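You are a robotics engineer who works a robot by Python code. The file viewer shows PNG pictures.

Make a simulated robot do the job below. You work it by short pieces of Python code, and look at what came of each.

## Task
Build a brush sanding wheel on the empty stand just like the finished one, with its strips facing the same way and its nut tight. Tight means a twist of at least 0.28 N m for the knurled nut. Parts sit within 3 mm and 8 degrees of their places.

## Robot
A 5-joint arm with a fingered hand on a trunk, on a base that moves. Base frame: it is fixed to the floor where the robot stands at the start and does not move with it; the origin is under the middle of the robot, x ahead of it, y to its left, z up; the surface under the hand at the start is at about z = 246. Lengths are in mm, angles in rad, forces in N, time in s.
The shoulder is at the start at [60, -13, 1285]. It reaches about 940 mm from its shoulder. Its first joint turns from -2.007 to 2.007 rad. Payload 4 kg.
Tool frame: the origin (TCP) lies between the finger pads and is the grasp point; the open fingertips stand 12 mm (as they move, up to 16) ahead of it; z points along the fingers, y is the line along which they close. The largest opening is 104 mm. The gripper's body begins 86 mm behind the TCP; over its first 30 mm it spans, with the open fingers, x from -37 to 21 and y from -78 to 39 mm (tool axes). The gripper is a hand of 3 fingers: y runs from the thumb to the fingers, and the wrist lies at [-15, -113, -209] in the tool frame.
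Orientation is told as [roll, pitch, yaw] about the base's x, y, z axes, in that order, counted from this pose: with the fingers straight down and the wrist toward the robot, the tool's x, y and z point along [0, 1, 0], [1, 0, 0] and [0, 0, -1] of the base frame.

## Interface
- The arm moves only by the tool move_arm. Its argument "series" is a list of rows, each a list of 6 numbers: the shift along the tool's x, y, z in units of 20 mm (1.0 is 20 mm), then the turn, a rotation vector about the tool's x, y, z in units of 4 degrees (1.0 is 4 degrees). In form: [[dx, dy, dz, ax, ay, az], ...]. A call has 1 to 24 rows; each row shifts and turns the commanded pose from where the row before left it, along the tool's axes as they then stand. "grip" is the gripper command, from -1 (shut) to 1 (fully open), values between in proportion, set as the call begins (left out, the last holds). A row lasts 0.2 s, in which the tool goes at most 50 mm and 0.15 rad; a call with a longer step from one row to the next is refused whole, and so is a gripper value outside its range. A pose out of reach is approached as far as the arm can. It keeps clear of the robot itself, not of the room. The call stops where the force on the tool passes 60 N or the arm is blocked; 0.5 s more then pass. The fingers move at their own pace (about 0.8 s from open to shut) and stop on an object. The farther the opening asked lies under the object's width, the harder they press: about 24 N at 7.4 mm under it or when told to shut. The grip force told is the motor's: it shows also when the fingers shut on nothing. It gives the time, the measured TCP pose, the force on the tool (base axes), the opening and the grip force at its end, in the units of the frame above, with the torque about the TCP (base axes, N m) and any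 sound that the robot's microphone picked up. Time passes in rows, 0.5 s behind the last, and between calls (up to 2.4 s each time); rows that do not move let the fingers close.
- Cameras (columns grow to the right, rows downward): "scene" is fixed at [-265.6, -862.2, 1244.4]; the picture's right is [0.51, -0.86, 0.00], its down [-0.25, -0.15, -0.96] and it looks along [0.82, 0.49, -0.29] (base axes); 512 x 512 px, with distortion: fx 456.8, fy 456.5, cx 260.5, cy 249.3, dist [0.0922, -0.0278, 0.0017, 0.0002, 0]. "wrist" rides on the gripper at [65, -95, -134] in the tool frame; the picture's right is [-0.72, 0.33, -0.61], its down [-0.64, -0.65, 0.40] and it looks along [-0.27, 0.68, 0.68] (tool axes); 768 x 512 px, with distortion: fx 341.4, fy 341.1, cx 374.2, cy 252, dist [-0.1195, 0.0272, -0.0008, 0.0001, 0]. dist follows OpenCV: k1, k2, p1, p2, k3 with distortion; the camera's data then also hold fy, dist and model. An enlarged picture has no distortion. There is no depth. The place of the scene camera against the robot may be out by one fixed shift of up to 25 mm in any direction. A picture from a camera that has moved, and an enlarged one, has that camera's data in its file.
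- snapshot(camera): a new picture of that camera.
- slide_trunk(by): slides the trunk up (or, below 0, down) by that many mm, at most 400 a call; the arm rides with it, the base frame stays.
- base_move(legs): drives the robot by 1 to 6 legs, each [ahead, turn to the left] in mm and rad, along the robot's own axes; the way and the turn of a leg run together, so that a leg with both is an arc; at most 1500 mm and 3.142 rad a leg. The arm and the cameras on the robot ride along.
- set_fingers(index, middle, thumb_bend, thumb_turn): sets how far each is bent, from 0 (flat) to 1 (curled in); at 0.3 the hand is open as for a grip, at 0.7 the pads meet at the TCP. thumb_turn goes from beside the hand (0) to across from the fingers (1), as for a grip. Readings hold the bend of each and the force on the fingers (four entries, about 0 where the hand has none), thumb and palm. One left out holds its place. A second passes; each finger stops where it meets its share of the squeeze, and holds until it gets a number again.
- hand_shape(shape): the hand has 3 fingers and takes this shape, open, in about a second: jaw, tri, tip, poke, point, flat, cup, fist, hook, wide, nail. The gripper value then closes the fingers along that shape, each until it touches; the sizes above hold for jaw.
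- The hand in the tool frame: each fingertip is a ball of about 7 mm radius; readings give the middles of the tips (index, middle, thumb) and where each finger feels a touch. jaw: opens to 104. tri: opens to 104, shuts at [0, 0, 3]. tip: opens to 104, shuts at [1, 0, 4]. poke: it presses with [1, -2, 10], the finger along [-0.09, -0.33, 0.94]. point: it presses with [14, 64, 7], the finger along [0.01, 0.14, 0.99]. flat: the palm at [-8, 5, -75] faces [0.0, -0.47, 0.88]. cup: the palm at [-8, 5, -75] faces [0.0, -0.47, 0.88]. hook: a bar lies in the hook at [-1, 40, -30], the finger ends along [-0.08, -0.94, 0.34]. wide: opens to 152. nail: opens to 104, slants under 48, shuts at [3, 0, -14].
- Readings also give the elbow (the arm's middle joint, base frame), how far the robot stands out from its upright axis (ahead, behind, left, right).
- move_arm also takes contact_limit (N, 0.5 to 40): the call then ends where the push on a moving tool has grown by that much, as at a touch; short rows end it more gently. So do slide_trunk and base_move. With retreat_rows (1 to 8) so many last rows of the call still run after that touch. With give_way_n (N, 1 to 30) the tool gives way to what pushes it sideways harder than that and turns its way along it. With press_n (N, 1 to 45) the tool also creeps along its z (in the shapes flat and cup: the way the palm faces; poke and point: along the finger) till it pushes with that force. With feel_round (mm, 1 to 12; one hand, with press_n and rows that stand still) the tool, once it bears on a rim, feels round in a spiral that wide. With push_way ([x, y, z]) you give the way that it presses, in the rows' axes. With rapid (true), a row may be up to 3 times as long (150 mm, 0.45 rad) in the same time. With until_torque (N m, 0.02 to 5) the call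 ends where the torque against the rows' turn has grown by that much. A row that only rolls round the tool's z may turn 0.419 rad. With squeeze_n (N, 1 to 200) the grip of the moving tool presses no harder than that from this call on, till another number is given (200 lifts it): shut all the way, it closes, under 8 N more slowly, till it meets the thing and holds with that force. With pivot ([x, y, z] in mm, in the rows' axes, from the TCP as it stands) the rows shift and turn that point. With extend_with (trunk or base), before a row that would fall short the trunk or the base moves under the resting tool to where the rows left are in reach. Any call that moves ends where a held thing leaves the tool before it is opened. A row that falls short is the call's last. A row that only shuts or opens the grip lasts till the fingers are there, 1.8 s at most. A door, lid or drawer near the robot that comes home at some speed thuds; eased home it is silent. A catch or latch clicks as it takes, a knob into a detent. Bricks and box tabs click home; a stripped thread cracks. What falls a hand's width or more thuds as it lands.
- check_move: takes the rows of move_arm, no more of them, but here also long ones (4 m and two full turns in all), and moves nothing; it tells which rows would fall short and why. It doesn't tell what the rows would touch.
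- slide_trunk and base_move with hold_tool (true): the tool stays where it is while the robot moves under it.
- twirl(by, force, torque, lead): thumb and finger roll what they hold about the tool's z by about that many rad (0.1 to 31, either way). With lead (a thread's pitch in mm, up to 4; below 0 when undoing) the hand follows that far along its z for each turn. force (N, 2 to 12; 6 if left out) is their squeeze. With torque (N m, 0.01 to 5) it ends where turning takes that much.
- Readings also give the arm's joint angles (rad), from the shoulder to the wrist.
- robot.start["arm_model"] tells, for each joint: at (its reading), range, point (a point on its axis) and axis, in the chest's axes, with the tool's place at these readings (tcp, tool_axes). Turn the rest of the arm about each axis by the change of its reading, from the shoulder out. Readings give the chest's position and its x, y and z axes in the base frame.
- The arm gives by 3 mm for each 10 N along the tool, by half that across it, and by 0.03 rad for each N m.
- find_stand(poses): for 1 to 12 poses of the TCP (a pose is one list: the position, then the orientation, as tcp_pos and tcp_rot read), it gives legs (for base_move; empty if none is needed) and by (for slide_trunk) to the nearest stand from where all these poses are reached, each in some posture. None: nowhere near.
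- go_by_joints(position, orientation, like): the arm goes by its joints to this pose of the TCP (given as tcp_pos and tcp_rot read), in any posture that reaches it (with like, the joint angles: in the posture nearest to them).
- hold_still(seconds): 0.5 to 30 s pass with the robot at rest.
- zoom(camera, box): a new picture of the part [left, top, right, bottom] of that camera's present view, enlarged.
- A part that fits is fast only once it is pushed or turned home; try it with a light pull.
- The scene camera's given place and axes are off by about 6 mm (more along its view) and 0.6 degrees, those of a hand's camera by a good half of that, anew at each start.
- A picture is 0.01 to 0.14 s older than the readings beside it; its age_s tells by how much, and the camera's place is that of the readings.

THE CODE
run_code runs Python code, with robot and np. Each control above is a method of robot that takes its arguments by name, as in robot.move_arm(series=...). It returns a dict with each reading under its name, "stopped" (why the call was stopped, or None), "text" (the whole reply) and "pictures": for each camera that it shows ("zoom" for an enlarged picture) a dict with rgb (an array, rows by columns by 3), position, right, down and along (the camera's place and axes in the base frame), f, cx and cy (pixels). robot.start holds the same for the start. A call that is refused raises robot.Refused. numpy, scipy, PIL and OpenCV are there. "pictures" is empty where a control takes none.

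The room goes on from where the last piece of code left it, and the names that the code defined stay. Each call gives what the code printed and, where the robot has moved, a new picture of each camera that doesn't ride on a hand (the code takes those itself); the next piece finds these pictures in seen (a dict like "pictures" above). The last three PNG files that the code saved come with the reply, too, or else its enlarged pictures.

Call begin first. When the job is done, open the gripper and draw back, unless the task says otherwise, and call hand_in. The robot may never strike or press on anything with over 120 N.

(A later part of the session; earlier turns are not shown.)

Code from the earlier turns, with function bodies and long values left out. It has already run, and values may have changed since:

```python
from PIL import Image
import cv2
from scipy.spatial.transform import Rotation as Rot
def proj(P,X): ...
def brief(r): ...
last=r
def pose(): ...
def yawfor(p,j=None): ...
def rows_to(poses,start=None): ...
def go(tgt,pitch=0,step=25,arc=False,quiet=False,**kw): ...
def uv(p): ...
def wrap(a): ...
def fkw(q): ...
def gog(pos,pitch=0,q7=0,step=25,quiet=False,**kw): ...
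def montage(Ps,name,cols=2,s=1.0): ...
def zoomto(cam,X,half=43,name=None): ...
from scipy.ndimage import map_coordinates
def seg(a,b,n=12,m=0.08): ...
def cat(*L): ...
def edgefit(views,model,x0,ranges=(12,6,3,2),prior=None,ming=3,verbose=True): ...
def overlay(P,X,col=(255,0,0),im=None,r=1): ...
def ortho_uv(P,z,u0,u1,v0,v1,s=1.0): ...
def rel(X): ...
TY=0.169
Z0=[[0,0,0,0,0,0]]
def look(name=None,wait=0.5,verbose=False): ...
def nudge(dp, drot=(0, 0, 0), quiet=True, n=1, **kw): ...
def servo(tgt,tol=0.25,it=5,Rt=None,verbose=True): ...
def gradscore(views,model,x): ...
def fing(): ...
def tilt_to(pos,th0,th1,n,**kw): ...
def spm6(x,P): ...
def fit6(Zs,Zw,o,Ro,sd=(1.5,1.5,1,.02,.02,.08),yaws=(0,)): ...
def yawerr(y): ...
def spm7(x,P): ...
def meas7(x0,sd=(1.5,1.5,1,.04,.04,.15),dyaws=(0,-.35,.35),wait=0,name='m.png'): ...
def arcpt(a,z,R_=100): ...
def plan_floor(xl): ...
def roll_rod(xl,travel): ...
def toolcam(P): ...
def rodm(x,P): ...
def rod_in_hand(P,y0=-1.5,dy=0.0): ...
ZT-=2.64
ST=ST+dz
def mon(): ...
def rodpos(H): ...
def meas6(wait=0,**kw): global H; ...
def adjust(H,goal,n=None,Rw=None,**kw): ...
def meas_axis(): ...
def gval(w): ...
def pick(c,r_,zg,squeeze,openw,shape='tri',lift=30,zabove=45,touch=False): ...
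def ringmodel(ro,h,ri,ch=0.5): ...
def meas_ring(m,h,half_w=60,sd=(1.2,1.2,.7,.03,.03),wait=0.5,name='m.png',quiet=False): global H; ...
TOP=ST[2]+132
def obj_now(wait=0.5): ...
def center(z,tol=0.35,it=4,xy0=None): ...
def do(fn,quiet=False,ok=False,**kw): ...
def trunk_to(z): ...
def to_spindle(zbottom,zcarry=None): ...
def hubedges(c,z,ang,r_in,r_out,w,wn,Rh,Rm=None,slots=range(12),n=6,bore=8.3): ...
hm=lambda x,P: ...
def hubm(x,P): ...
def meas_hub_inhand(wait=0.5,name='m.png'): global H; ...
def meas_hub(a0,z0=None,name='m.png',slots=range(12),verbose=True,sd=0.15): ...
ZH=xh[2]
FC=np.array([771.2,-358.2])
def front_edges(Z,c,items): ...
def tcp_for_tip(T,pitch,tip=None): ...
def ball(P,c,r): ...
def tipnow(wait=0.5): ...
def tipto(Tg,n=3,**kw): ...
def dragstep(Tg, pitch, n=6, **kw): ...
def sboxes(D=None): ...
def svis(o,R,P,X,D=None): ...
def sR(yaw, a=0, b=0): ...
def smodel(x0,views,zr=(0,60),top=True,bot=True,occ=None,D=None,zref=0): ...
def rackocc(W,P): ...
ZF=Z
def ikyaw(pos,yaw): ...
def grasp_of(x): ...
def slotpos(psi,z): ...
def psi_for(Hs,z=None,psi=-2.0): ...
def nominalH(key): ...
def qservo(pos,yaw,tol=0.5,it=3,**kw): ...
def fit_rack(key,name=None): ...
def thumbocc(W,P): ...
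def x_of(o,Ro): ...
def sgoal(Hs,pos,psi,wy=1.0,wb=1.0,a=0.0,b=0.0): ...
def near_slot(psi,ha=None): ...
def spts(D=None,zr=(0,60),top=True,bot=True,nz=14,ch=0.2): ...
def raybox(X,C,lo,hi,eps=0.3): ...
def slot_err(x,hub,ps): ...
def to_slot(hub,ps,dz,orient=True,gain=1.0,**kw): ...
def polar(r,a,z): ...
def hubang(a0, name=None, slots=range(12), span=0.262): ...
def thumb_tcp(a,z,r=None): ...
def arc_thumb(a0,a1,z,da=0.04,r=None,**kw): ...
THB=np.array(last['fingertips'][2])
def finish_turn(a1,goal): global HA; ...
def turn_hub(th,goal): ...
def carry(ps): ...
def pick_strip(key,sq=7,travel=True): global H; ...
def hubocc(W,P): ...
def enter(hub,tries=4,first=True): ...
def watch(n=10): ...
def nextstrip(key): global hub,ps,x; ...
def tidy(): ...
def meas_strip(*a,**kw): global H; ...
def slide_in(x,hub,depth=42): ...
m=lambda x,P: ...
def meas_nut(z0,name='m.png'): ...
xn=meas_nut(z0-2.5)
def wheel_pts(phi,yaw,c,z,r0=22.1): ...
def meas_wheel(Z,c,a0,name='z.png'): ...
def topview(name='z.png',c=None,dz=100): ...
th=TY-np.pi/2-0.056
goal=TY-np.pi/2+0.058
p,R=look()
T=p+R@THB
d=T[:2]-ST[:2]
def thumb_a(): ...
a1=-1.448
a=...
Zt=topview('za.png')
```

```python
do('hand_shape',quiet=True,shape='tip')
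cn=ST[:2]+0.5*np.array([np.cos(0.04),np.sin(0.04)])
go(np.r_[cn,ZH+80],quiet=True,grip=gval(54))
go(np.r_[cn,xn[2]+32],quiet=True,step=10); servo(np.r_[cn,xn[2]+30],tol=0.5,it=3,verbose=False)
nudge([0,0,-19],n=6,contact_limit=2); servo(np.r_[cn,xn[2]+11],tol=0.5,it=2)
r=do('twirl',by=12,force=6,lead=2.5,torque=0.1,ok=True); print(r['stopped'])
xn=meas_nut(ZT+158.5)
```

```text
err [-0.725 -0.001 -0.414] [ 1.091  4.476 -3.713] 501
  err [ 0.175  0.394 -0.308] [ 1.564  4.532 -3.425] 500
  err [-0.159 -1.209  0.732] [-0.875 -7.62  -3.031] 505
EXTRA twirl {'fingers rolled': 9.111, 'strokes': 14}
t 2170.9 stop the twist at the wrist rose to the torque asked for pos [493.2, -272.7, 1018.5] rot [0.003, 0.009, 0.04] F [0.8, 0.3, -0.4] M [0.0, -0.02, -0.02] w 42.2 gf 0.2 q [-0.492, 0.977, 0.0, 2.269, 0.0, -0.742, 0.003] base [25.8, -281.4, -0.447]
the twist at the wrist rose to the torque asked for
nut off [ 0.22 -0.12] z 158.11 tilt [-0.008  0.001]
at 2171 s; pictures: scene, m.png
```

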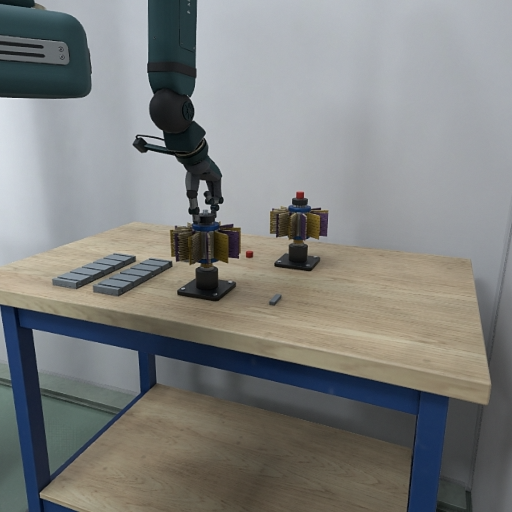

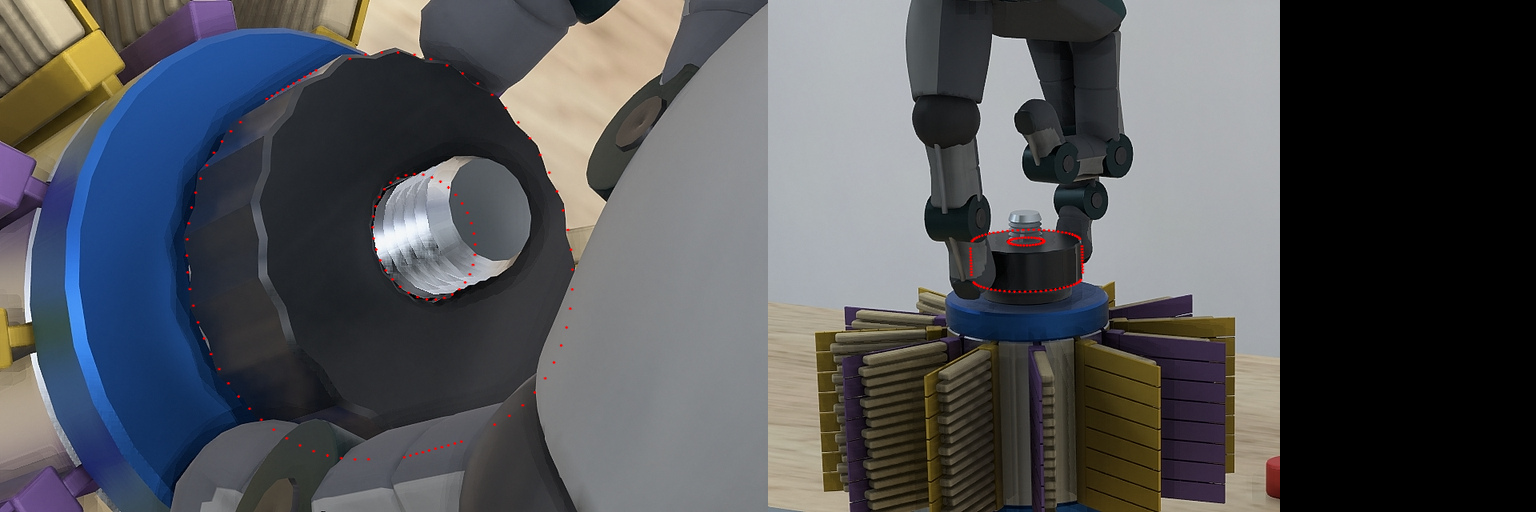

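```python
def nut_angle(z0):
    Zw=zoomto('wrist',np.r_[ST[:2],z0+10],50); im=cv2.GaussianBlur(np.asarray(Zw['rgb']).astype(np.float32),(0,0),1.0).sum(-1)
    a=np.radians(np.arange(60,190,0.5))+TY; rr=np.arange(17.5,21.5,0.05)
    W=np.stack([(ST[0]+np.outer(np.cos(a),rr)).ravel(),(ST[1]+np.outer(np.sin(a),rr)).ravel(),np.full(len(a)*len(rr),z0+13.7)],1)
    q=proj(Zw,W); return map_coordinates(im,[q[:,1],q[:,0]],order=1).reshape(len(a),len(rr))
NA=[nut_angle(xn[2])]
servo(np.r_[cn,xn[2]+11],tol=0.6,it=2)
r=do('twirl',by=1.5,force=12,lead=2.5,torque=0.36,ok=True); print(r['text'])
xn=meas_nut(ZT+158); NA.append(nut_angle(xn[2]))
Image.fromarray(np.clip(np.vstack([cv2.resize(n.T,None,fx=4,fy=2) for n in NA])/1.5,0,255).astype(np.uint8)).save('za.png')
```

```text
err [ 0.203 -1.09   0.548] [-0.653 -7.529 -2.881] 503
  err [-0.18   0.643 -0.325] [ 1.891  4.317 -3.319] 498
  err [ 0.511 -0.453  0.144] [ 0.174 -4.587 -2.849] 501
EXTRA twirl {'fingers rolled': 1.169, 'strokes': 2}
t 2210.8 stop it turns too hard, or the strokes slip, at about 0.07 N m pos [492.6, -270.2, 1019.6] rot [-0.019, 0.004, 0.076] F [0.5, -0.3, 0.4] M [-0.03, 0.02, 0.01] w 58.0 gf 0.0 q [-0.501, 0.976, 0.0, 2.271, 0.0, -0.745, -0.033] base [25.8, -281.4, -0.447]
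time_s: 2210.8
tcp_pos: [492.6, -270.2, 1019.6]
tcp_rot: [-0.019, 0.004, 0.076]
contact_force: [0.5, -0.3, 0.4]
moment: [-0.03, 0.02, 0.01]
gripper_width: 58.0
gripper_force: 0.0
shape: tip
bend: [0.48, 0.93, 0.48, 1.0]
finger forces: [0.1, 0.1, 0.1, 0.0, 0.0, 0.1]
fingertips: [[-0.3, 35.7, 3.4], [-9.0, -3.2, -47.4], [-0.1, -37.0, 3.1]]
joint angles: [-0.501, 0.976, 0.0, 2.271, 0.0, -0.745, -0.033]
elbow: [381.9, -289.4, 1588.7]
trunk travel left (down, up): [-940.0, 50.0]
robot x, y, heading: [25.8, -281.4, -0.447]
stands out: [466.0, 286.0, 326.0, 326.0]
chest position: [25.2, -277.9, 1426.5]
chest axes: [[0.9001, -0.4356, 0.0001], [0.4356, 0.9001, -0.0003], [0.0, 0.0003, 1.0]]
stops so far: 2
fingers rolled: 1.169
strokes: 2
stopped: it turns too hard, or the strokes slip, at about 0.07 N m
nut off [ 0.25 -0.08] z 158.14 tilt [-0.007 -0.004]
at 2211 s; pictures: scene, m.png, za.png
```

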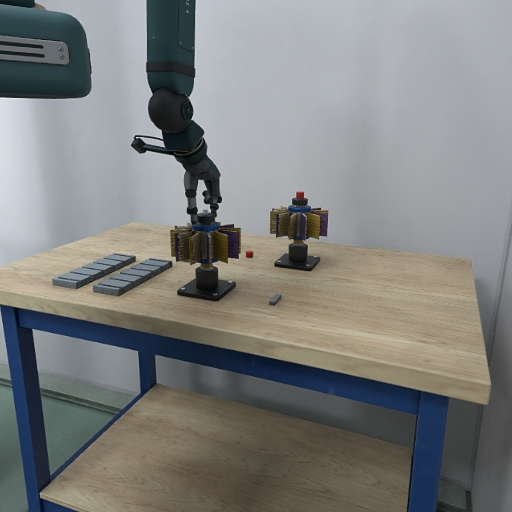

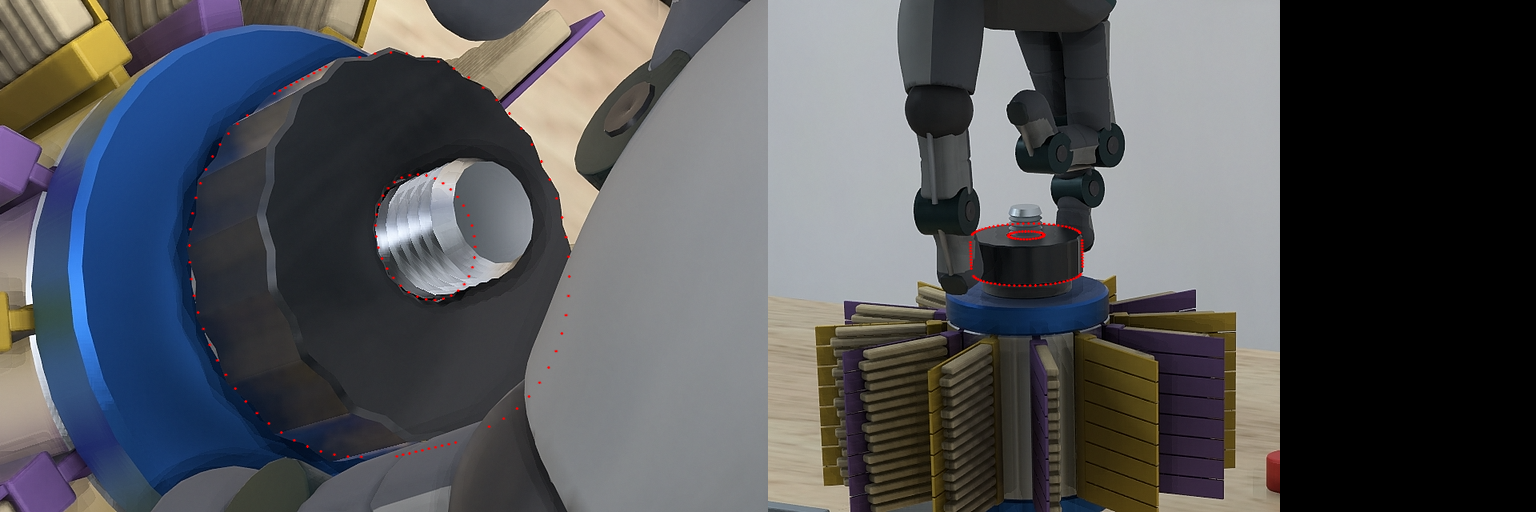

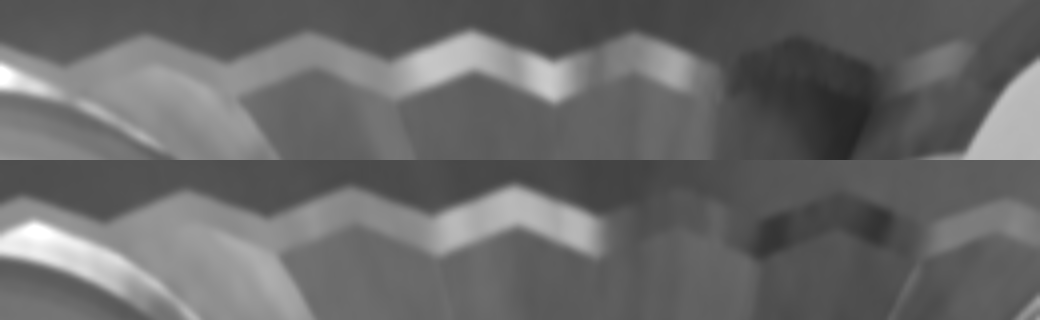

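```python
PC=np.array([0.1,-0.6,3.6])
def pinch_pose(c3,yaw):
    p=np.array(c3)+[0,0,3.6]
    for i in range(4):
        q=ikyaw(p,yaw); R=fkw(q)[1]; p=np.array(c3)-R@PC
    return p,R,q
def pinch_servo(c3,yaw,tol=0.5,it=3):
    for i in range(it+1):
        p,R=look(); p1,R1,q=pinch_pose(c3,yaw); dp=p1-p; dr=Rot.from_matrix(R1@R.T).as_rotvec()
        if (np.linalg.norm(dp)<tol and np.linalg.norm(dr)<0.01) or i==it: break
        g=0.7 if i else 1
        nudge(dp*g,dr*g,n=int(np.ceil(max(np.linalg.norm(dp)/4,np.linalg.norm(dr)/0.03,1))),contact_limit=4,ok=True)
    print('pinch err',dp.round(2),dr.round(3))
def swing(c3,y0,y1,n=2,**kw):
    P=[pinch_pose(c3,y)[:2] for y in np.linspace(y0,y1,n+1)]
    return do('move_arm',quiet=True,series=rows_to(P[1:],P[0]),**kw)
def tq(s=0.5):
    do('hold_still',quiet=True,seconds=s); return last['moment']
YN=yawfor(ST); CN=np.r_[ST[:2]+[0.15,-0.05],ZT+165.3]
pinch_servo(CN,YN); swing(CN,YN,YN+0.25,n=8,contact_limit=4); y=YN+0.25; pinch_servo(CN,y)
print('free',tq())
do('move_arm',quiet=True,series=Z0*8,grip=-1,squeeze_n=16); fing(); print(tq(),last['mean force'])
for i in range(8):
    r=swing(CN,y,y-0.03,n=2,ok=True); y-=0.03; M=tq()
    print(round(y-YN,2),'M',M,'F',last['mean force'],'tips',last['fingertips'][0],last['fingertips'][2],np.round(last['finger forces'],1)[[0,4]],r['stopped'])
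    if M[2]>0.33 or np.linalg.norm(last['mean force'])>15 or r['stopped']: break
look(wait=0); Zs=zoomto('scene',CN,43); Zw=zoomto('wrist',CN,55); montage([Zw,Zs],'m.png')
```

```text
pinch err [ 0.01  0.11 -0.09] [-0.003  0.002  0.003]
pinch err [ 0.13  0.24 -0.54] [ 0.    -0.    -0.001]
free [-0.02, 0.01, 0.02]
    31.8 [[1.3, 21.8, 3.6], [-8.2, -2.7, -59.0], [-0.4, -25.8, 2.4]] [15.4, 0.0, 0.0, 0.0, 14.6, 0.0] [[-0.2, 17.2, 3.9], None, [0.6, -21.4, 2.7]] [0.58, -0.36, 0.17]
[0.0, 0.0, 0.01] [1.02, -0.88, 0.1]
0.22 M [0.03, -0.04, 0.07] F [0.98, -0.39, 0.25] tips [1.3, 21.8, 3.6] [0.3, -25.5, 3.5] [16.8 16.1] None
0.19 M [-0.02, -0.07, 0.07] F [1.73, -1.31, 0.08] tips [1.3, 21.8, 3.6] [0.3, -25.5, 3.5] [17.1 15.8] None
0.16 M [-0.03, 0.01, 0.1] F [1.97, -0.94, 0.49] tips [-0.9, 22.1, 3.2] [-0.4, -25.4, 3.5] [17.  15.4] None
0.13 M [-0.04, 0.0, 0.09] F [0.92, -1.9, 0.44] tips [-0.9, 22.1, 3.2] [0.4, -27.4, 2.7] [16.6 16.2] None
0.1 M [-0.01, 0.01, 0.08] F [1.5, -0.26, 0.34] tips [-0.9, 22.1, 3.2] [-0.1, -26.0, 2.9] [17.1 15.4] None
0.07 M [0.0, -0.02, 0.11] F [1.9, 0.72, 0.84] tips [-0.9, 22.1, 3.2] [-0.1, -26.0, 2.9] [17.4 15.5] None
0.04 M [0.0, 0.01, 0.1] F [1.62, 1.3, 0.64] tips [-0.1, 20.7, 3.2] [-1.1, -25.9, 2.6] [17.1 15.3] None
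0.01 M [-0.04, -0.02, 0.12] F [1.65, 0.69, 0.81] tips [-0.1, 20.7, 3.2] [-1.1, -25.9, 2.6] [17.4 15.6] None
at 2232 s; pictures: scene, m.png
```

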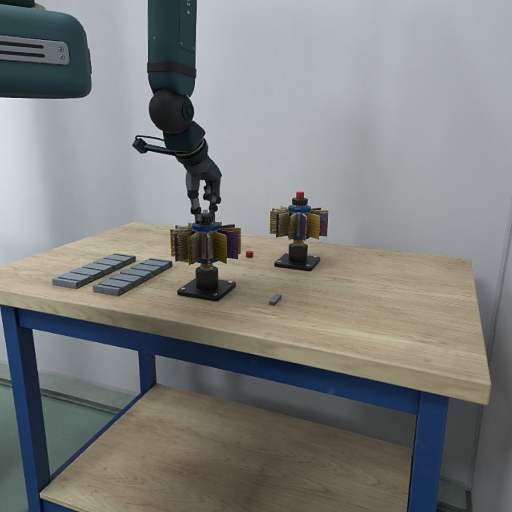

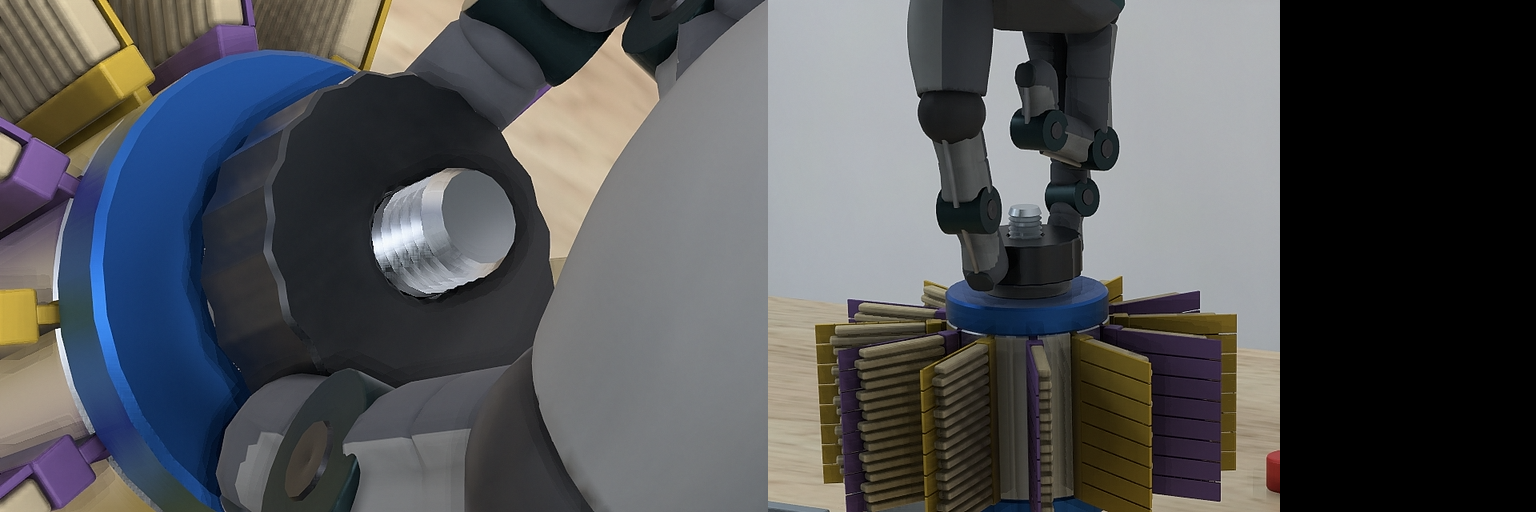

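```python
def knurl():
    look(wait=0); n=nut_angle(ZT+158.1); g=np.abs(np.diff(n,axis=1))
    a=np.radians(np.arange(60,190,0.5)); rr=np.arange(17.5,21.5,0.05)[:-1]
    best=[]
    for ph in np.radians(np.arange(0,20,0.25)):
        tri_=np.abs(((a-ph)/np.radians(20))%1-0.5)*2
        sc=max(g[np.arange(len(a)),np.clip(np.round((r0+0.85*tri_-17.5)/0.05).astype(int),0,78)][30:190].mean() for r0 in np.arange(17.9,19.0,0.05))
        best.append(sc)
    return np.argmax(best)*0.25
LOGT=[]
def stroke(y,yend,lim,step=0.05):
    while y>yend+1e-3:
        r=swing(CN,y,y-step,n=3,ok=True); y-=step; Ms=[tq()[2] for _ in range(2)]; M=np.mean(Ms); k=knurl(); LOGT.append((y,M,k))
        print(round(y-YN,2),'Mz',np.round(Ms,2),'knurl',k,'F',last['mean force'],'tips x',last['fingertips'][0][0],last['fingertips'][2][0],np.round(last['finger forces'],1)[[0,4]],r['stopped'] or '')
        if M>lim or np.linalg.norm(last['mean force'])>15 or r['stopped']: break
    return y,M
def regrip(y,y0,sq):
    do('move_arm',quiet=True,series=Z0*4,grip=gval(50),squeeze_n=200,ok=True)
    swing(CN,y,y0,n=int(abs(y0-y)/0.04)+1,contact_limit=4); pinch_servo(CN,y0,tol=0.6)
    print('free',tq(),'knurl',knurl())
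    do('move_arm',quiet=True,series=Z0*8,grip=-1,squeeze_n=sq); return y0
print(knurl())
y,M=stroke(y,YN-0.24,0.34)
y=regrip(y,YN+0.25,18); y,M=stroke(y,YN-0.25,0.34)
Zs=zoomto('scene',CN,43); Zw=zoomto('wrist',CN,55); montage([Zw,Zs],'m.png')
```

```text
2.25
-0.04 Mz [0.12 0.13] knurl 18.5 F [0.37, -2.48, 0.48] tips x -0.5 -1.1 [16.  16.1] 
-0.09 Mz [0.18 0.12] knurl 16.25 F [1.35, 0.34, 0.62] tips x -0.3 0.1 [16.9 15.8] 
-0.14 Mz [0.15 0.14] knurl 14.0 F [0.58, -1.22, 0.73] tips x -0.3 -0.8 [16.5 16.2] 
-0.19 Mz [0.14 0.13] knurl 13.0 F [1.83, -0.61, 0.24] tips x -0.3 -0.8 [17.1 15.3] 
-0.24 Mz [0.16 0.18] knurl 11.0 F [1.4, 1.66, 0.55] tips x -0.3 0.2 [17.3 15.4] 
pinch err [-0.64 -0.85  0.21] [-0.002  0.001 -0.002]
free [-0.01, -0.02, -0.01] knurl 11.0
0.2 Mz [0.09 0.09] knurl 11.0 F [0.76, 0.53, -0.34] tips x -0.3 -1.4 [16.9 16.2] 
0.15 Mz [0.15 0.17] knurl 9.5 F [0.48, 0.48, -0.3] tips x -0.3 -1.4 [16.7 16.2] 
0.1 Mz [0.2  0.17] knurl 7.0 F [1.17, -0.88, 0.15] tips x -0.3 -1.4 [17. 16.] 
0.05 Mz [0.22 0.17] knurl 3.0 F [0.78, -2.43, 0.06] tips x -0.3 0.2 [16.5 15.9] 
0.0 Mz [0.23 0.18] knurl 0.5 F [0.99, -1.6, 0.0] tips x 0.4 1.3 [16.7 15.8] 
-0.05 Mz [0.2  0.16] knurl 18.0 F [0.09, -1.33, -0.26] tips x 0.4 1.2 [16.8 16. ] 
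-0.1 Mz [0.17 0.21] knurl 16.0 F [2.22, -0.6, 0.39] tips x 0.4 1.2 [17.8 15.9] 
-0.15 Mz [0.26 0.19] knurl 13.5 F [0.73, -1.57, -0.35] tips x 0.4 -0.1 [17.5 16.6] 
-0.2 Mz [0.23 0.24] knurl 11.5 F [1.13, -1.22, 0.02] tips x 0.4 -0.1 [17.9 16.6] 
-0.25 Mz [0.27 0.24] knurl 8.0 F [1.56, -0.26, 0.06] tips x 0.2 1.1 [18.5 17.5]
at 2272 s; pictures: scene, m.png
```

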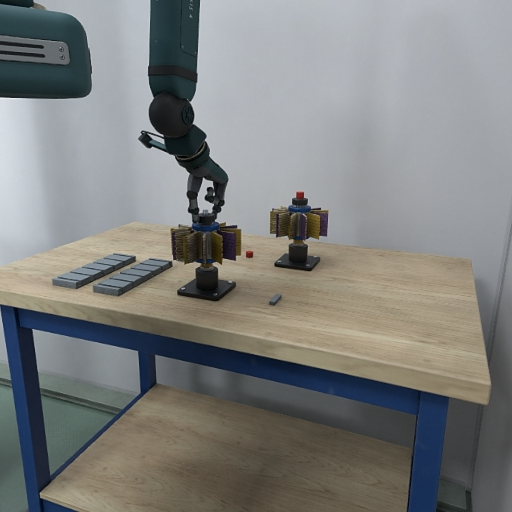

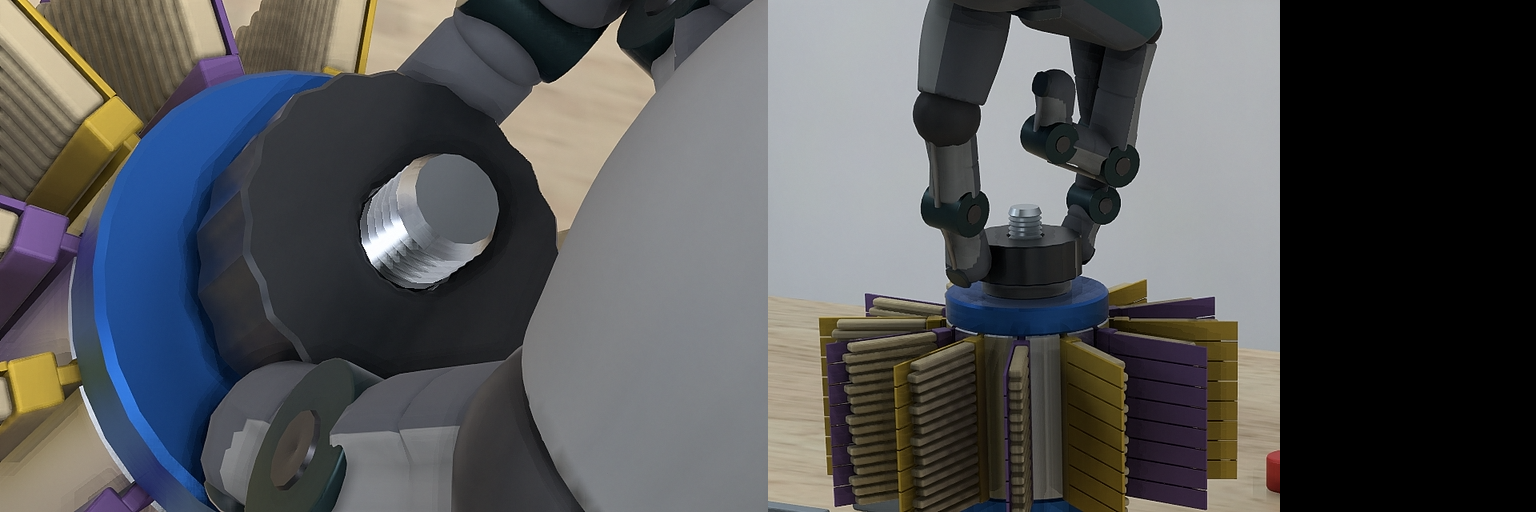

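```python
def wheel_quick(ks=(1,2,3,4,5),a0=0.0):
    look(wait=0); Z=zoomto('wrist',np.r_[ST[:2]+[-10,30],ZH],110); out=[]
    for k in ks:
        a=TY+a0+k*np.pi/6; m=lambda x,P:wheel_pts(x[0],x[1],ST,ZH-0.7)
        G=[(p_,p_+y_) for p_ in a+np.arange(-0.2,0.201,0.01) for y_ in np.arange(-0.06,0.061,0.015)]
        sc=[gradscore([Z],m,g) for g in G]; x=edgefit([Z],m,np.array(G[int(np.argmax(sc))]),ranges=(2,1.5),verbose=False,prior=[.02,.02])
        out.append((x[0]*0.4+x[1]*0.6)-a+a0)
    return round(float(np.median(out)),3),np.round(out,3)
print('held',wheel_quick(a0=-0.05),knurl())
do('move_arm',quiet=True,series=Z0*4,grip=gval(50),squeeze_n=200,ok=True); tq(1.0)
print('free',wheel_quick(a0=-0.05),knurl())
Zs=zoomto('scene',np.r_[ST[:2],ZT+95],43); Zf=zoomto('scene',np.r_[FC[:2],ZT+95],43); montage([Zs,Zf],'m.png')
```

```text
held (-0.124, array([-0.124, -0.114, -0.115, -0.133, -0.131])) 8.0
free (-0.124, array([-0.124, -0.113, -0.114, -0.134, -0.133])) 8.5
at 2275 s; pictures: scene, m.png
```

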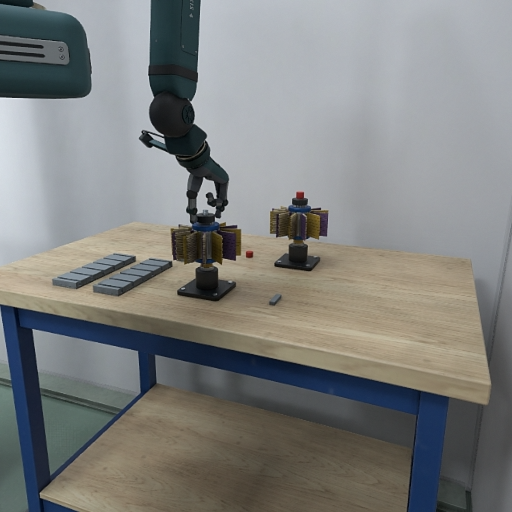

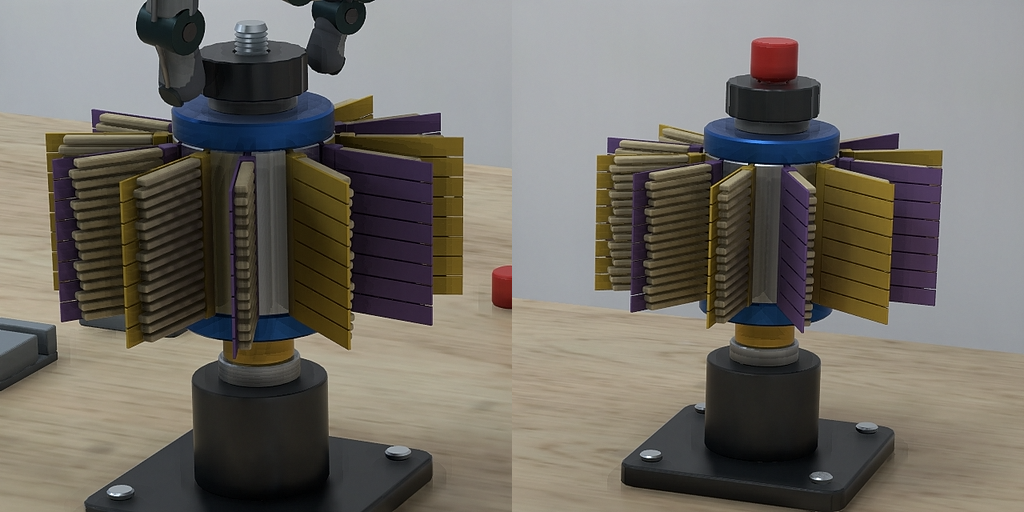

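```python
WA=-0.124
def stroke(y,yend,lim,step=0.05):
    global WA
    while y>yend+1e-3:
        r=swing(CN,y,y-step,n=3,ok=True); y-=step; Ms=[tq()[2] for _ in range(3)]; M=np.mean(Ms); k=knurl(); WA=wheel_quick(a0=WA,ks=(2,3,4))[0]; LOGT.append((y,M,k))
        print(round(y-YN,2),'Mz',np.round(Ms,2),round(M,3),'knurl',k,'wheel',WA,'F',last['mean force'],'tips x',last['fingertips'][0][0],last['fingertips'][2][0],np.round(last['finger forces'],1)[[0,4]],r['stopped'] or '')
        if M>lim or np.linalg.norm(last['mean force'])>15 or r['stopped']: break
    return y,M
y=regrip(y,YN+0.25,22); Zt1=zoomto('wrist',np.r_[ST[:2],TOP],24); y,M=stroke(y,YN-0.25,0.37); Zt2=zoomto('wrist',np.r_[ST[:2],TOP],24)
u_,v_=uv(ST); montage([ortho_uv(Z,TOP,u_-10,u_+10,v_-10,v_+10,s=20) for Z in (Zt1,Zt2)],'m.png')
```

```text
pinch err [-0.27  0.16  0.26] [ 0.    -0.006 -0.001]
free [0.0, 0.02, 0.01] knurl 8.0
zoom pose differs [ 0.5 -0.8  0. ]
0.2 Mz [0.17 0.14 0.16] 0.157 knurl 8.75 wheel -0.129 F [-0.86, 3.15, 0.42] tips x -0.9 -0.8 [22.3 21.9] 
0.15 Mz [0.18 0.2  0.14] 0.173 knurl 6.5 wheel -0.155 F [-0.93, 1.25, -0.08] tips x -0.9 -1.0 [20.5 22. ] 
0.1 Mz [0.14 0.18 0.14] 0.153 knurl 5.25 wheel -0.168 F [-0.42, -1.65, 0.31] tips x 2.9 -0.1 [20.2 20.7] 
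0.05 Mz [0.29 0.32 0.3 ] 0.303 knurl 0.5 wheel -0.172 F [-0.3, -2.35, 0.82] tips x 0.4 4.4 [19.6 19.6] 
0.0 Mz [0.24 0.18 0.05] 0.157 knurl 19.5 wheel -0.209 F [-1.77, 3.26, 0.23] tips x 0.7 3.2 [19.6 21.1] 
-0.05 Mz [0.13 0.12 0.08] 0.11 knurl 6.25 wheel -0.195 F [-0.79, 2.45, -0.36] tips x 2.1 1.1 [20.7 20.9] 
-0.1 Mz [0.17 0.17 0.17] 0.17 knurl 9.25 wheel -0.209 F [0.49, 2.49, -0.14] tips x 2.0 0.8 [21.2 20.5] 
-0.15 Mz [0.27 0.27 0.29] 0.277 knurl 17.0 wheel -0.236 F [-0.94, 2.57, -0.15] tips x 2.0 2.4 [20.9 20.5] 
-0.2 Mz [0.26 0.32 0.32] 0.3 knurl 14.5 wheel -0.263 F [-1.94, 0.82, -0.69] tips x 2.7 2.4 [20.6 21. ] 
-0.25 Mz [0.27 0.31 0.33] 0.303 knurl 12.5 wheel -0.278 F [-1.2, 0.78, 0.24] tips x 2.0 2.4 [20.1 21.4]
at 2309 s; pictures: scene, m.png
```

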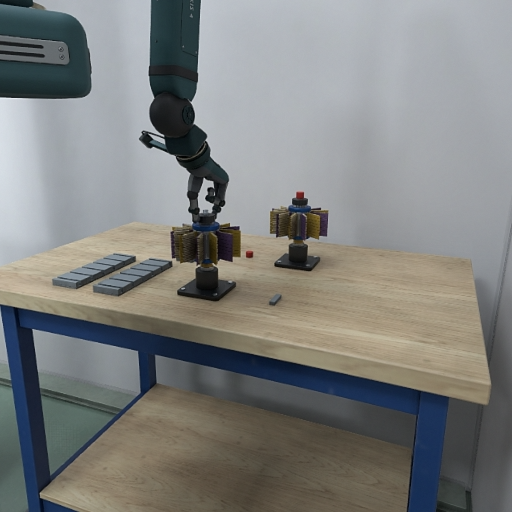

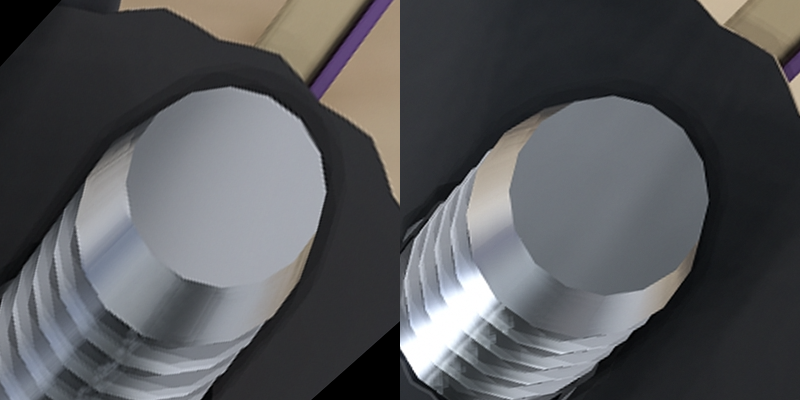

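```python
y=regrip(y,YN+0.25,18); y,M=stroke(y,YN-0.25,0.41)
Zs=zoomto('scene',CN,43); Zw=zoomto('wrist',CN,55); montage([Zw,Zs],'m.png')
```

```text
pinch err [0.05 0.49 0.38] [0.    0.004 0.001]
free [0.01, 0.0, 0.0] knurl 8.0
0.2 Mz [0.12 0.08 0.08] 0.093 knurl 7.5 wheel -0.273 F [1.48, -2.09, 0.81] tips x 0.0 0.9 [17.  16.3] 
0.15 Mz [0.2  0.23 0.27] 0.233 knurl 6.25 wheel -0.285 F [1.36, -1.85, 0.67] tips x 0.2 -0.2 [18.1 17.3] 
0.1 Mz [0.33 0.3  0.32] 0.317 knurl 4.5 wheel -0.309 F [0.77, -2.84, 0.1] tips x 0.2 0.3 [18.3 17.8] 
0.05 Mz [0.24 0.28 0.2 ] 0.24 knurl 4.0 wheel -0.333 F [0.38, 1.3, 0.09] tips x 0.4 3.8 [18.  16.4] 
0.0 Mz [0.23 0.19 0.19] 0.203 knurl 11.5 wheel -0.348 F [0.47, 5.46, -0.26] tips x 0.1 1.5 [18.1 16.7] 
-0.05 Mz [0.18 0.2  0.22] 0.2 knurl 1.25 wheel -0.352 F [-0.33, 4.64, 0.1] tips x 0.1 0.6 [18.1 16.9] 
-0.1 Mz [0.29 0.26 0.24] 0.263 knurl 10.75 wheel -0.375 F [-0.06, 4.32, -0.08] tips x 0.1 -0.5 [19.  17.3] 
-0.15 Mz [0.24 0.24 0.24] 0.24 knurl 6.5 wheel -0.4 F [0.36, 2.8, 0.27] tips x 0.1 -0.4 [17.7 17.5] 
-0.2 Mz [0.29 0.29 0.25] 0.277 knurl 19.5 wheel -0.422 F [0.71, 1.95, -0.33] tips x -0.1 -0.4 [17.9 17.4] 
-0.25 Mz [0.28 0.31 0.28] 0.29 knurl 18.0 wheel -0.446 F [1.4, 1.84, -0.02] tips x -0.5 -0.4 [18.4 17.5]
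at 2345 s; pictures: scene, m.png
```

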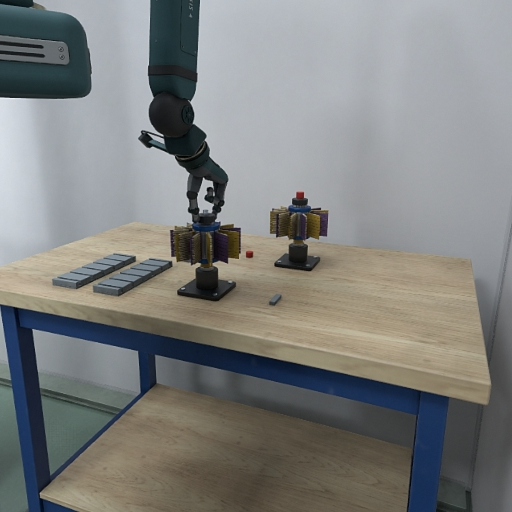

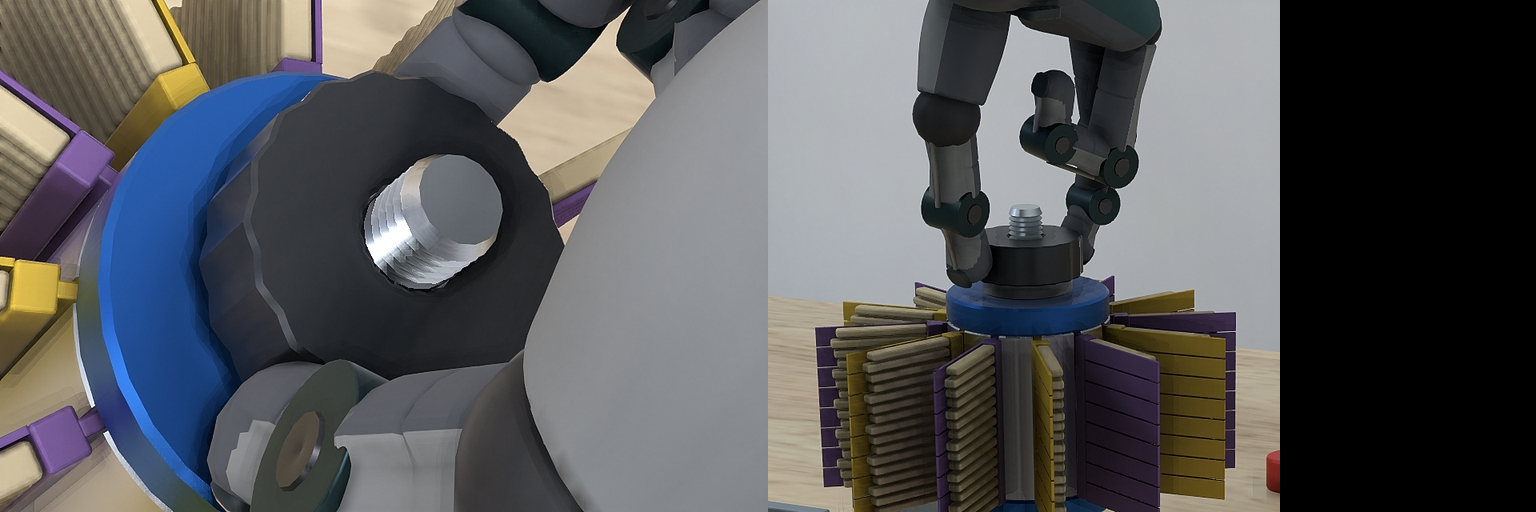

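```python
def star(x,P,z=None):
    z=ZT+158.1+13.7 if z is None else z
    L=[]; C=P['position']; ac=np.arctan2(C[1]-ST[1],C[0]-ST[0])
    for k in range(36):
        a0=x[2]+k*np.pi/18; a1=a0+np.pi/18; r0,r1=(x[3],x[4]) if k%2==0 else (x[4],x[3])
        far=np.cos(STARPH+(k+.5)*np.pi/18-ac)<0
        if not STARV[k]: continue
        dr,dz=(0,-0.3) if far else (-0.75,0)
        L.append(seg([x[0]+(r0+dr)*np.cos(a0),x[1]+(r0+dr)*np.sin(a0),z+dz],[x[0]+(r1+dr)*np.cos(a1),x[1]+(r1+dr)*np.sin(a1),z+dz],4,0.15))
    return cat(*L)
def knurl2(name=None,wait=0):
    global STARPH,STARV
    look(wait=wait); Z=zoomto('wrist',np.r_[ST[:2],ZT+168],50); yw=last['tcp_rot'][2]; res=[]
    for ph in np.radians(np.arange(0,20,1.0)):
        STARPH=TY+ph; am=wrap(STARPH+(np.arange(36)+.5)*np.pi/18-yw); STARV=(am>0.35)&(am<2.55)
        best=max((gradscore([Z],star,[ST[0]+dx,ST[1]+dy,TY+ph,20,19.15]),dx,dy) for dx in(-.6,-.3,0,.3,.6) for dy in(-.6,-.3,0,.3,.6)); res.append((*best,ph))
    s,dx,dy,ph=max(res); STARPH=TY+ph; am=wrap(STARPH+(np.arange(36)+.5)*np.pi/18-yw); STARV=(am>0.35)&(am<2.55)
    x=edgefit([Z],star,[ST[0]+dx,ST[1]+dy,TY+ph,20,19.15],ranges=(2,1.5),ming=0.7,verbose=False,prior=[.3,.3,.05,.1,.1])
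    if name: Image.fromarray(overlay(Z,star(x,Z)[0],r=0.8)).save(name)
    return round(float(np.degrees(x[2]-TY)%20),1),round(float(s),1),(x[:2]-ST[:2]).round(2)
print(knurl2())
do('move_arm',quiet=True,series=Z0*4,grip=gval(50),squeeze_n=200,ok=True); print(knurl2(wait=0.5))
swing(CN,y,YN,n=7,contact_limit=4); y=YN; print(knurl2('m.png',wait=0.5),knurl(),wheel_quick(a0=WA)); xn=meas_nut(ZT+158,None)
```

```text
(17.1, 5.6, array([-0.73,  0.52]))
(17.6, 5.9, array([-0.22,  0.12]))
(17.7, 8.0, array([-0.03,  0.03])) 18.0 (-0.45, array([-0.45 , -0.442, -0.442, -0.461, -0.459]))
nut off [ 0.46 -0.  ] z 157.87 tilt [-0.012 -0.004]
at 2350 s; pictures: scene, m.png
```

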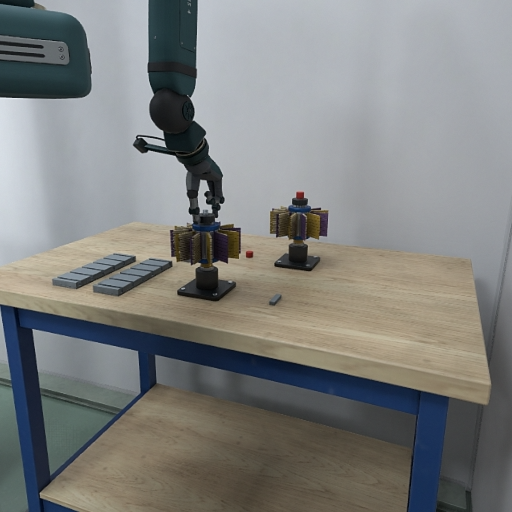

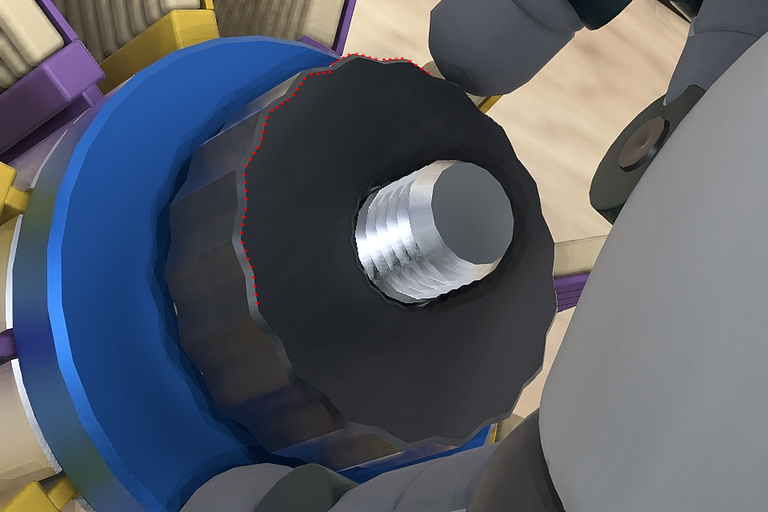

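```python
def regrip(y,y0,sq,n=5):
    do('move_arm',quiet=True,series=Z0*4,grip=gval(48),squeeze_n=200,ok=True)
    if abs(y0-y)>0.01: swing(CN,y,y0,n=int(abs(y0-y)/0.04)+1,contact_limit=4)
    pinch_servo(CN,y0,tol=0.6); k=knurl2()
    print('free',tq(),'knurl',k,'wheel',wheel_quick(a0=WA,ks=(2,3,4))[0])
    do('move_arm',quiet=True,series=Z0*n,grip=-1,squeeze_n=sq); return y0
def cur_y():
    R=pose()[1]; return np.arctan2(R[1,1],R[0,1])
WA=-0.45; CN=np.r_[ST[:2]+[0.15,-0.05],ZT+165.0]
y=regrip(y,YN+0.25,20)
r=swing(CN,y,y-0.5,n=10,until_torque=0.33,ok=True); brief(r); fing(); print([tq()[2] for _ in range(3)]); y=cur_y(); print(y-YN,knurl2(),wheel_quick(a0=WA-0.15,ks=(2,3,4)))
```

```text
pinch err [ 0.08  0.17 -0.09] [-0.     0.002  0.   ]
free [-0.01, -0.01, 0.0] knurl (17.7, 7.6, array([-0.01,  0.05])) wheel -0.444
EXTRA move_arm {'stopped in row 9': 'the torque grew by the amount asked; the commanded pose is now the measured one'}
t 2360.4 stop stopped in row 9: the torque grew by the amount asked; the commanded pose is now the measured one pos [494.3, -270.1, 1019.1] rot [0.095, -0.011, -0.09] F [1.9, 2.5, 0.0] M [0.01, -0.09, 0.09] w 30.5 gf 19.6 q [-0.485, 0.991, 0.0, 2.279, 0.0, -0.791, 0.159] base [25.8, -281.4, -0.447]
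    30.5 [[-0.7, 21.2, 4.0], [-7.6, -2.8, -59.5], [9.7, -20.6, 2.1]] [16.3, 0.0, 0.0, 0.0, 13.5, 0.0] [[-1.0, 17.2, 4.3], None, [7.0, -16.8, 1.1]] None
[-0.01, -0.13, -0.05]
-0.1344521505816316 (9.5, 2.3, array([0.02, 0.58])) (-0.432, array([-0.47 , -0.432, -0.4  ]))
at 2362 s; pictures: scene, 3266_zoom.png, 3273_zoom.png, 3275_zoom.png
```

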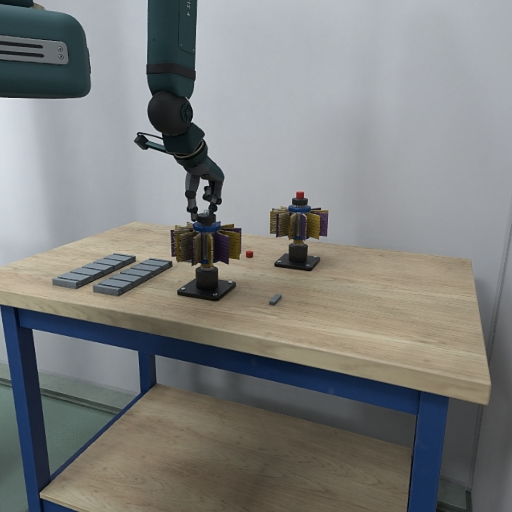

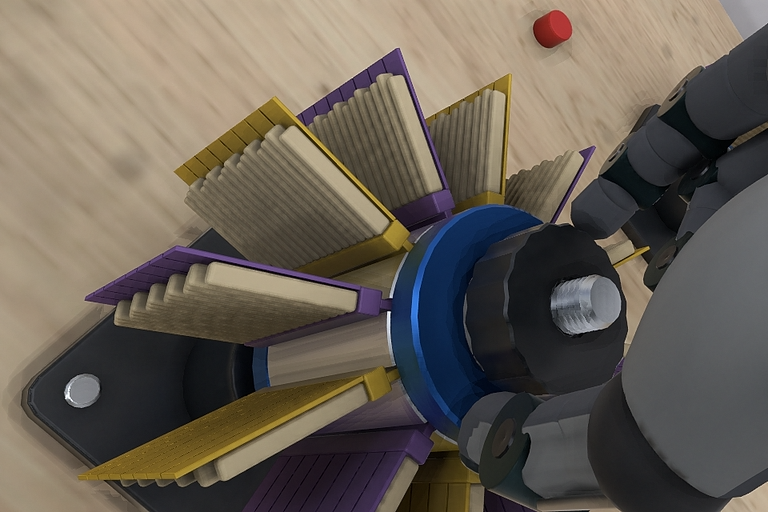

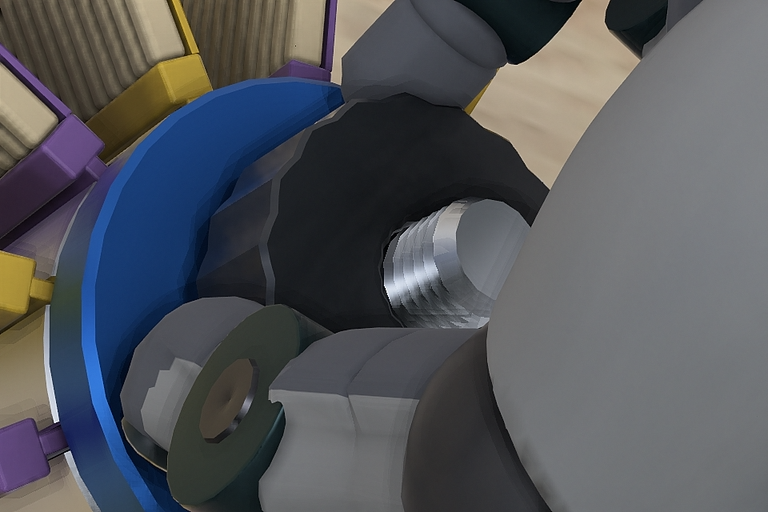

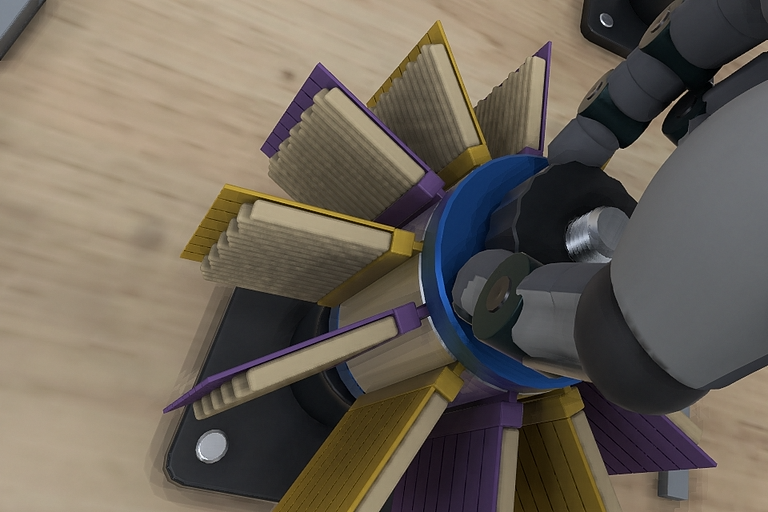

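```python
do('move_arm',quiet=True,series=Z0*4,grip=gval(50),squeeze_n=200,ok=True); fing()
pinch_servo(CN,YN); y=YN
print(knurl2('m.png',wait=0.5),wheel_quick(a0=WA)); xn=meas_nut(ZT+158,None)
```

```text
51.1 [[0.0, 32.3, 4.5], [-8.4, -4.3, -47.7], [-0.6, -32.4, 2.9]] [0.0, 0.0, 0.0, 0.0, 0.0, 0.0] None [0.18, 2.42, 0.6]
pinch err [-0.1   0.25 -0.22] [ 0.    -0.     0.001]
(18.6, 7.6, array([-0.19, -0.14])) (-0.434, array([-0.435, -0.423, -0.434, -0.424, -0.435]))
nut off [ 0.03 -0.13] z 157.86 tilt [ 0.001 -0.007]
at 2370 s; pictures: scene, m.png
```

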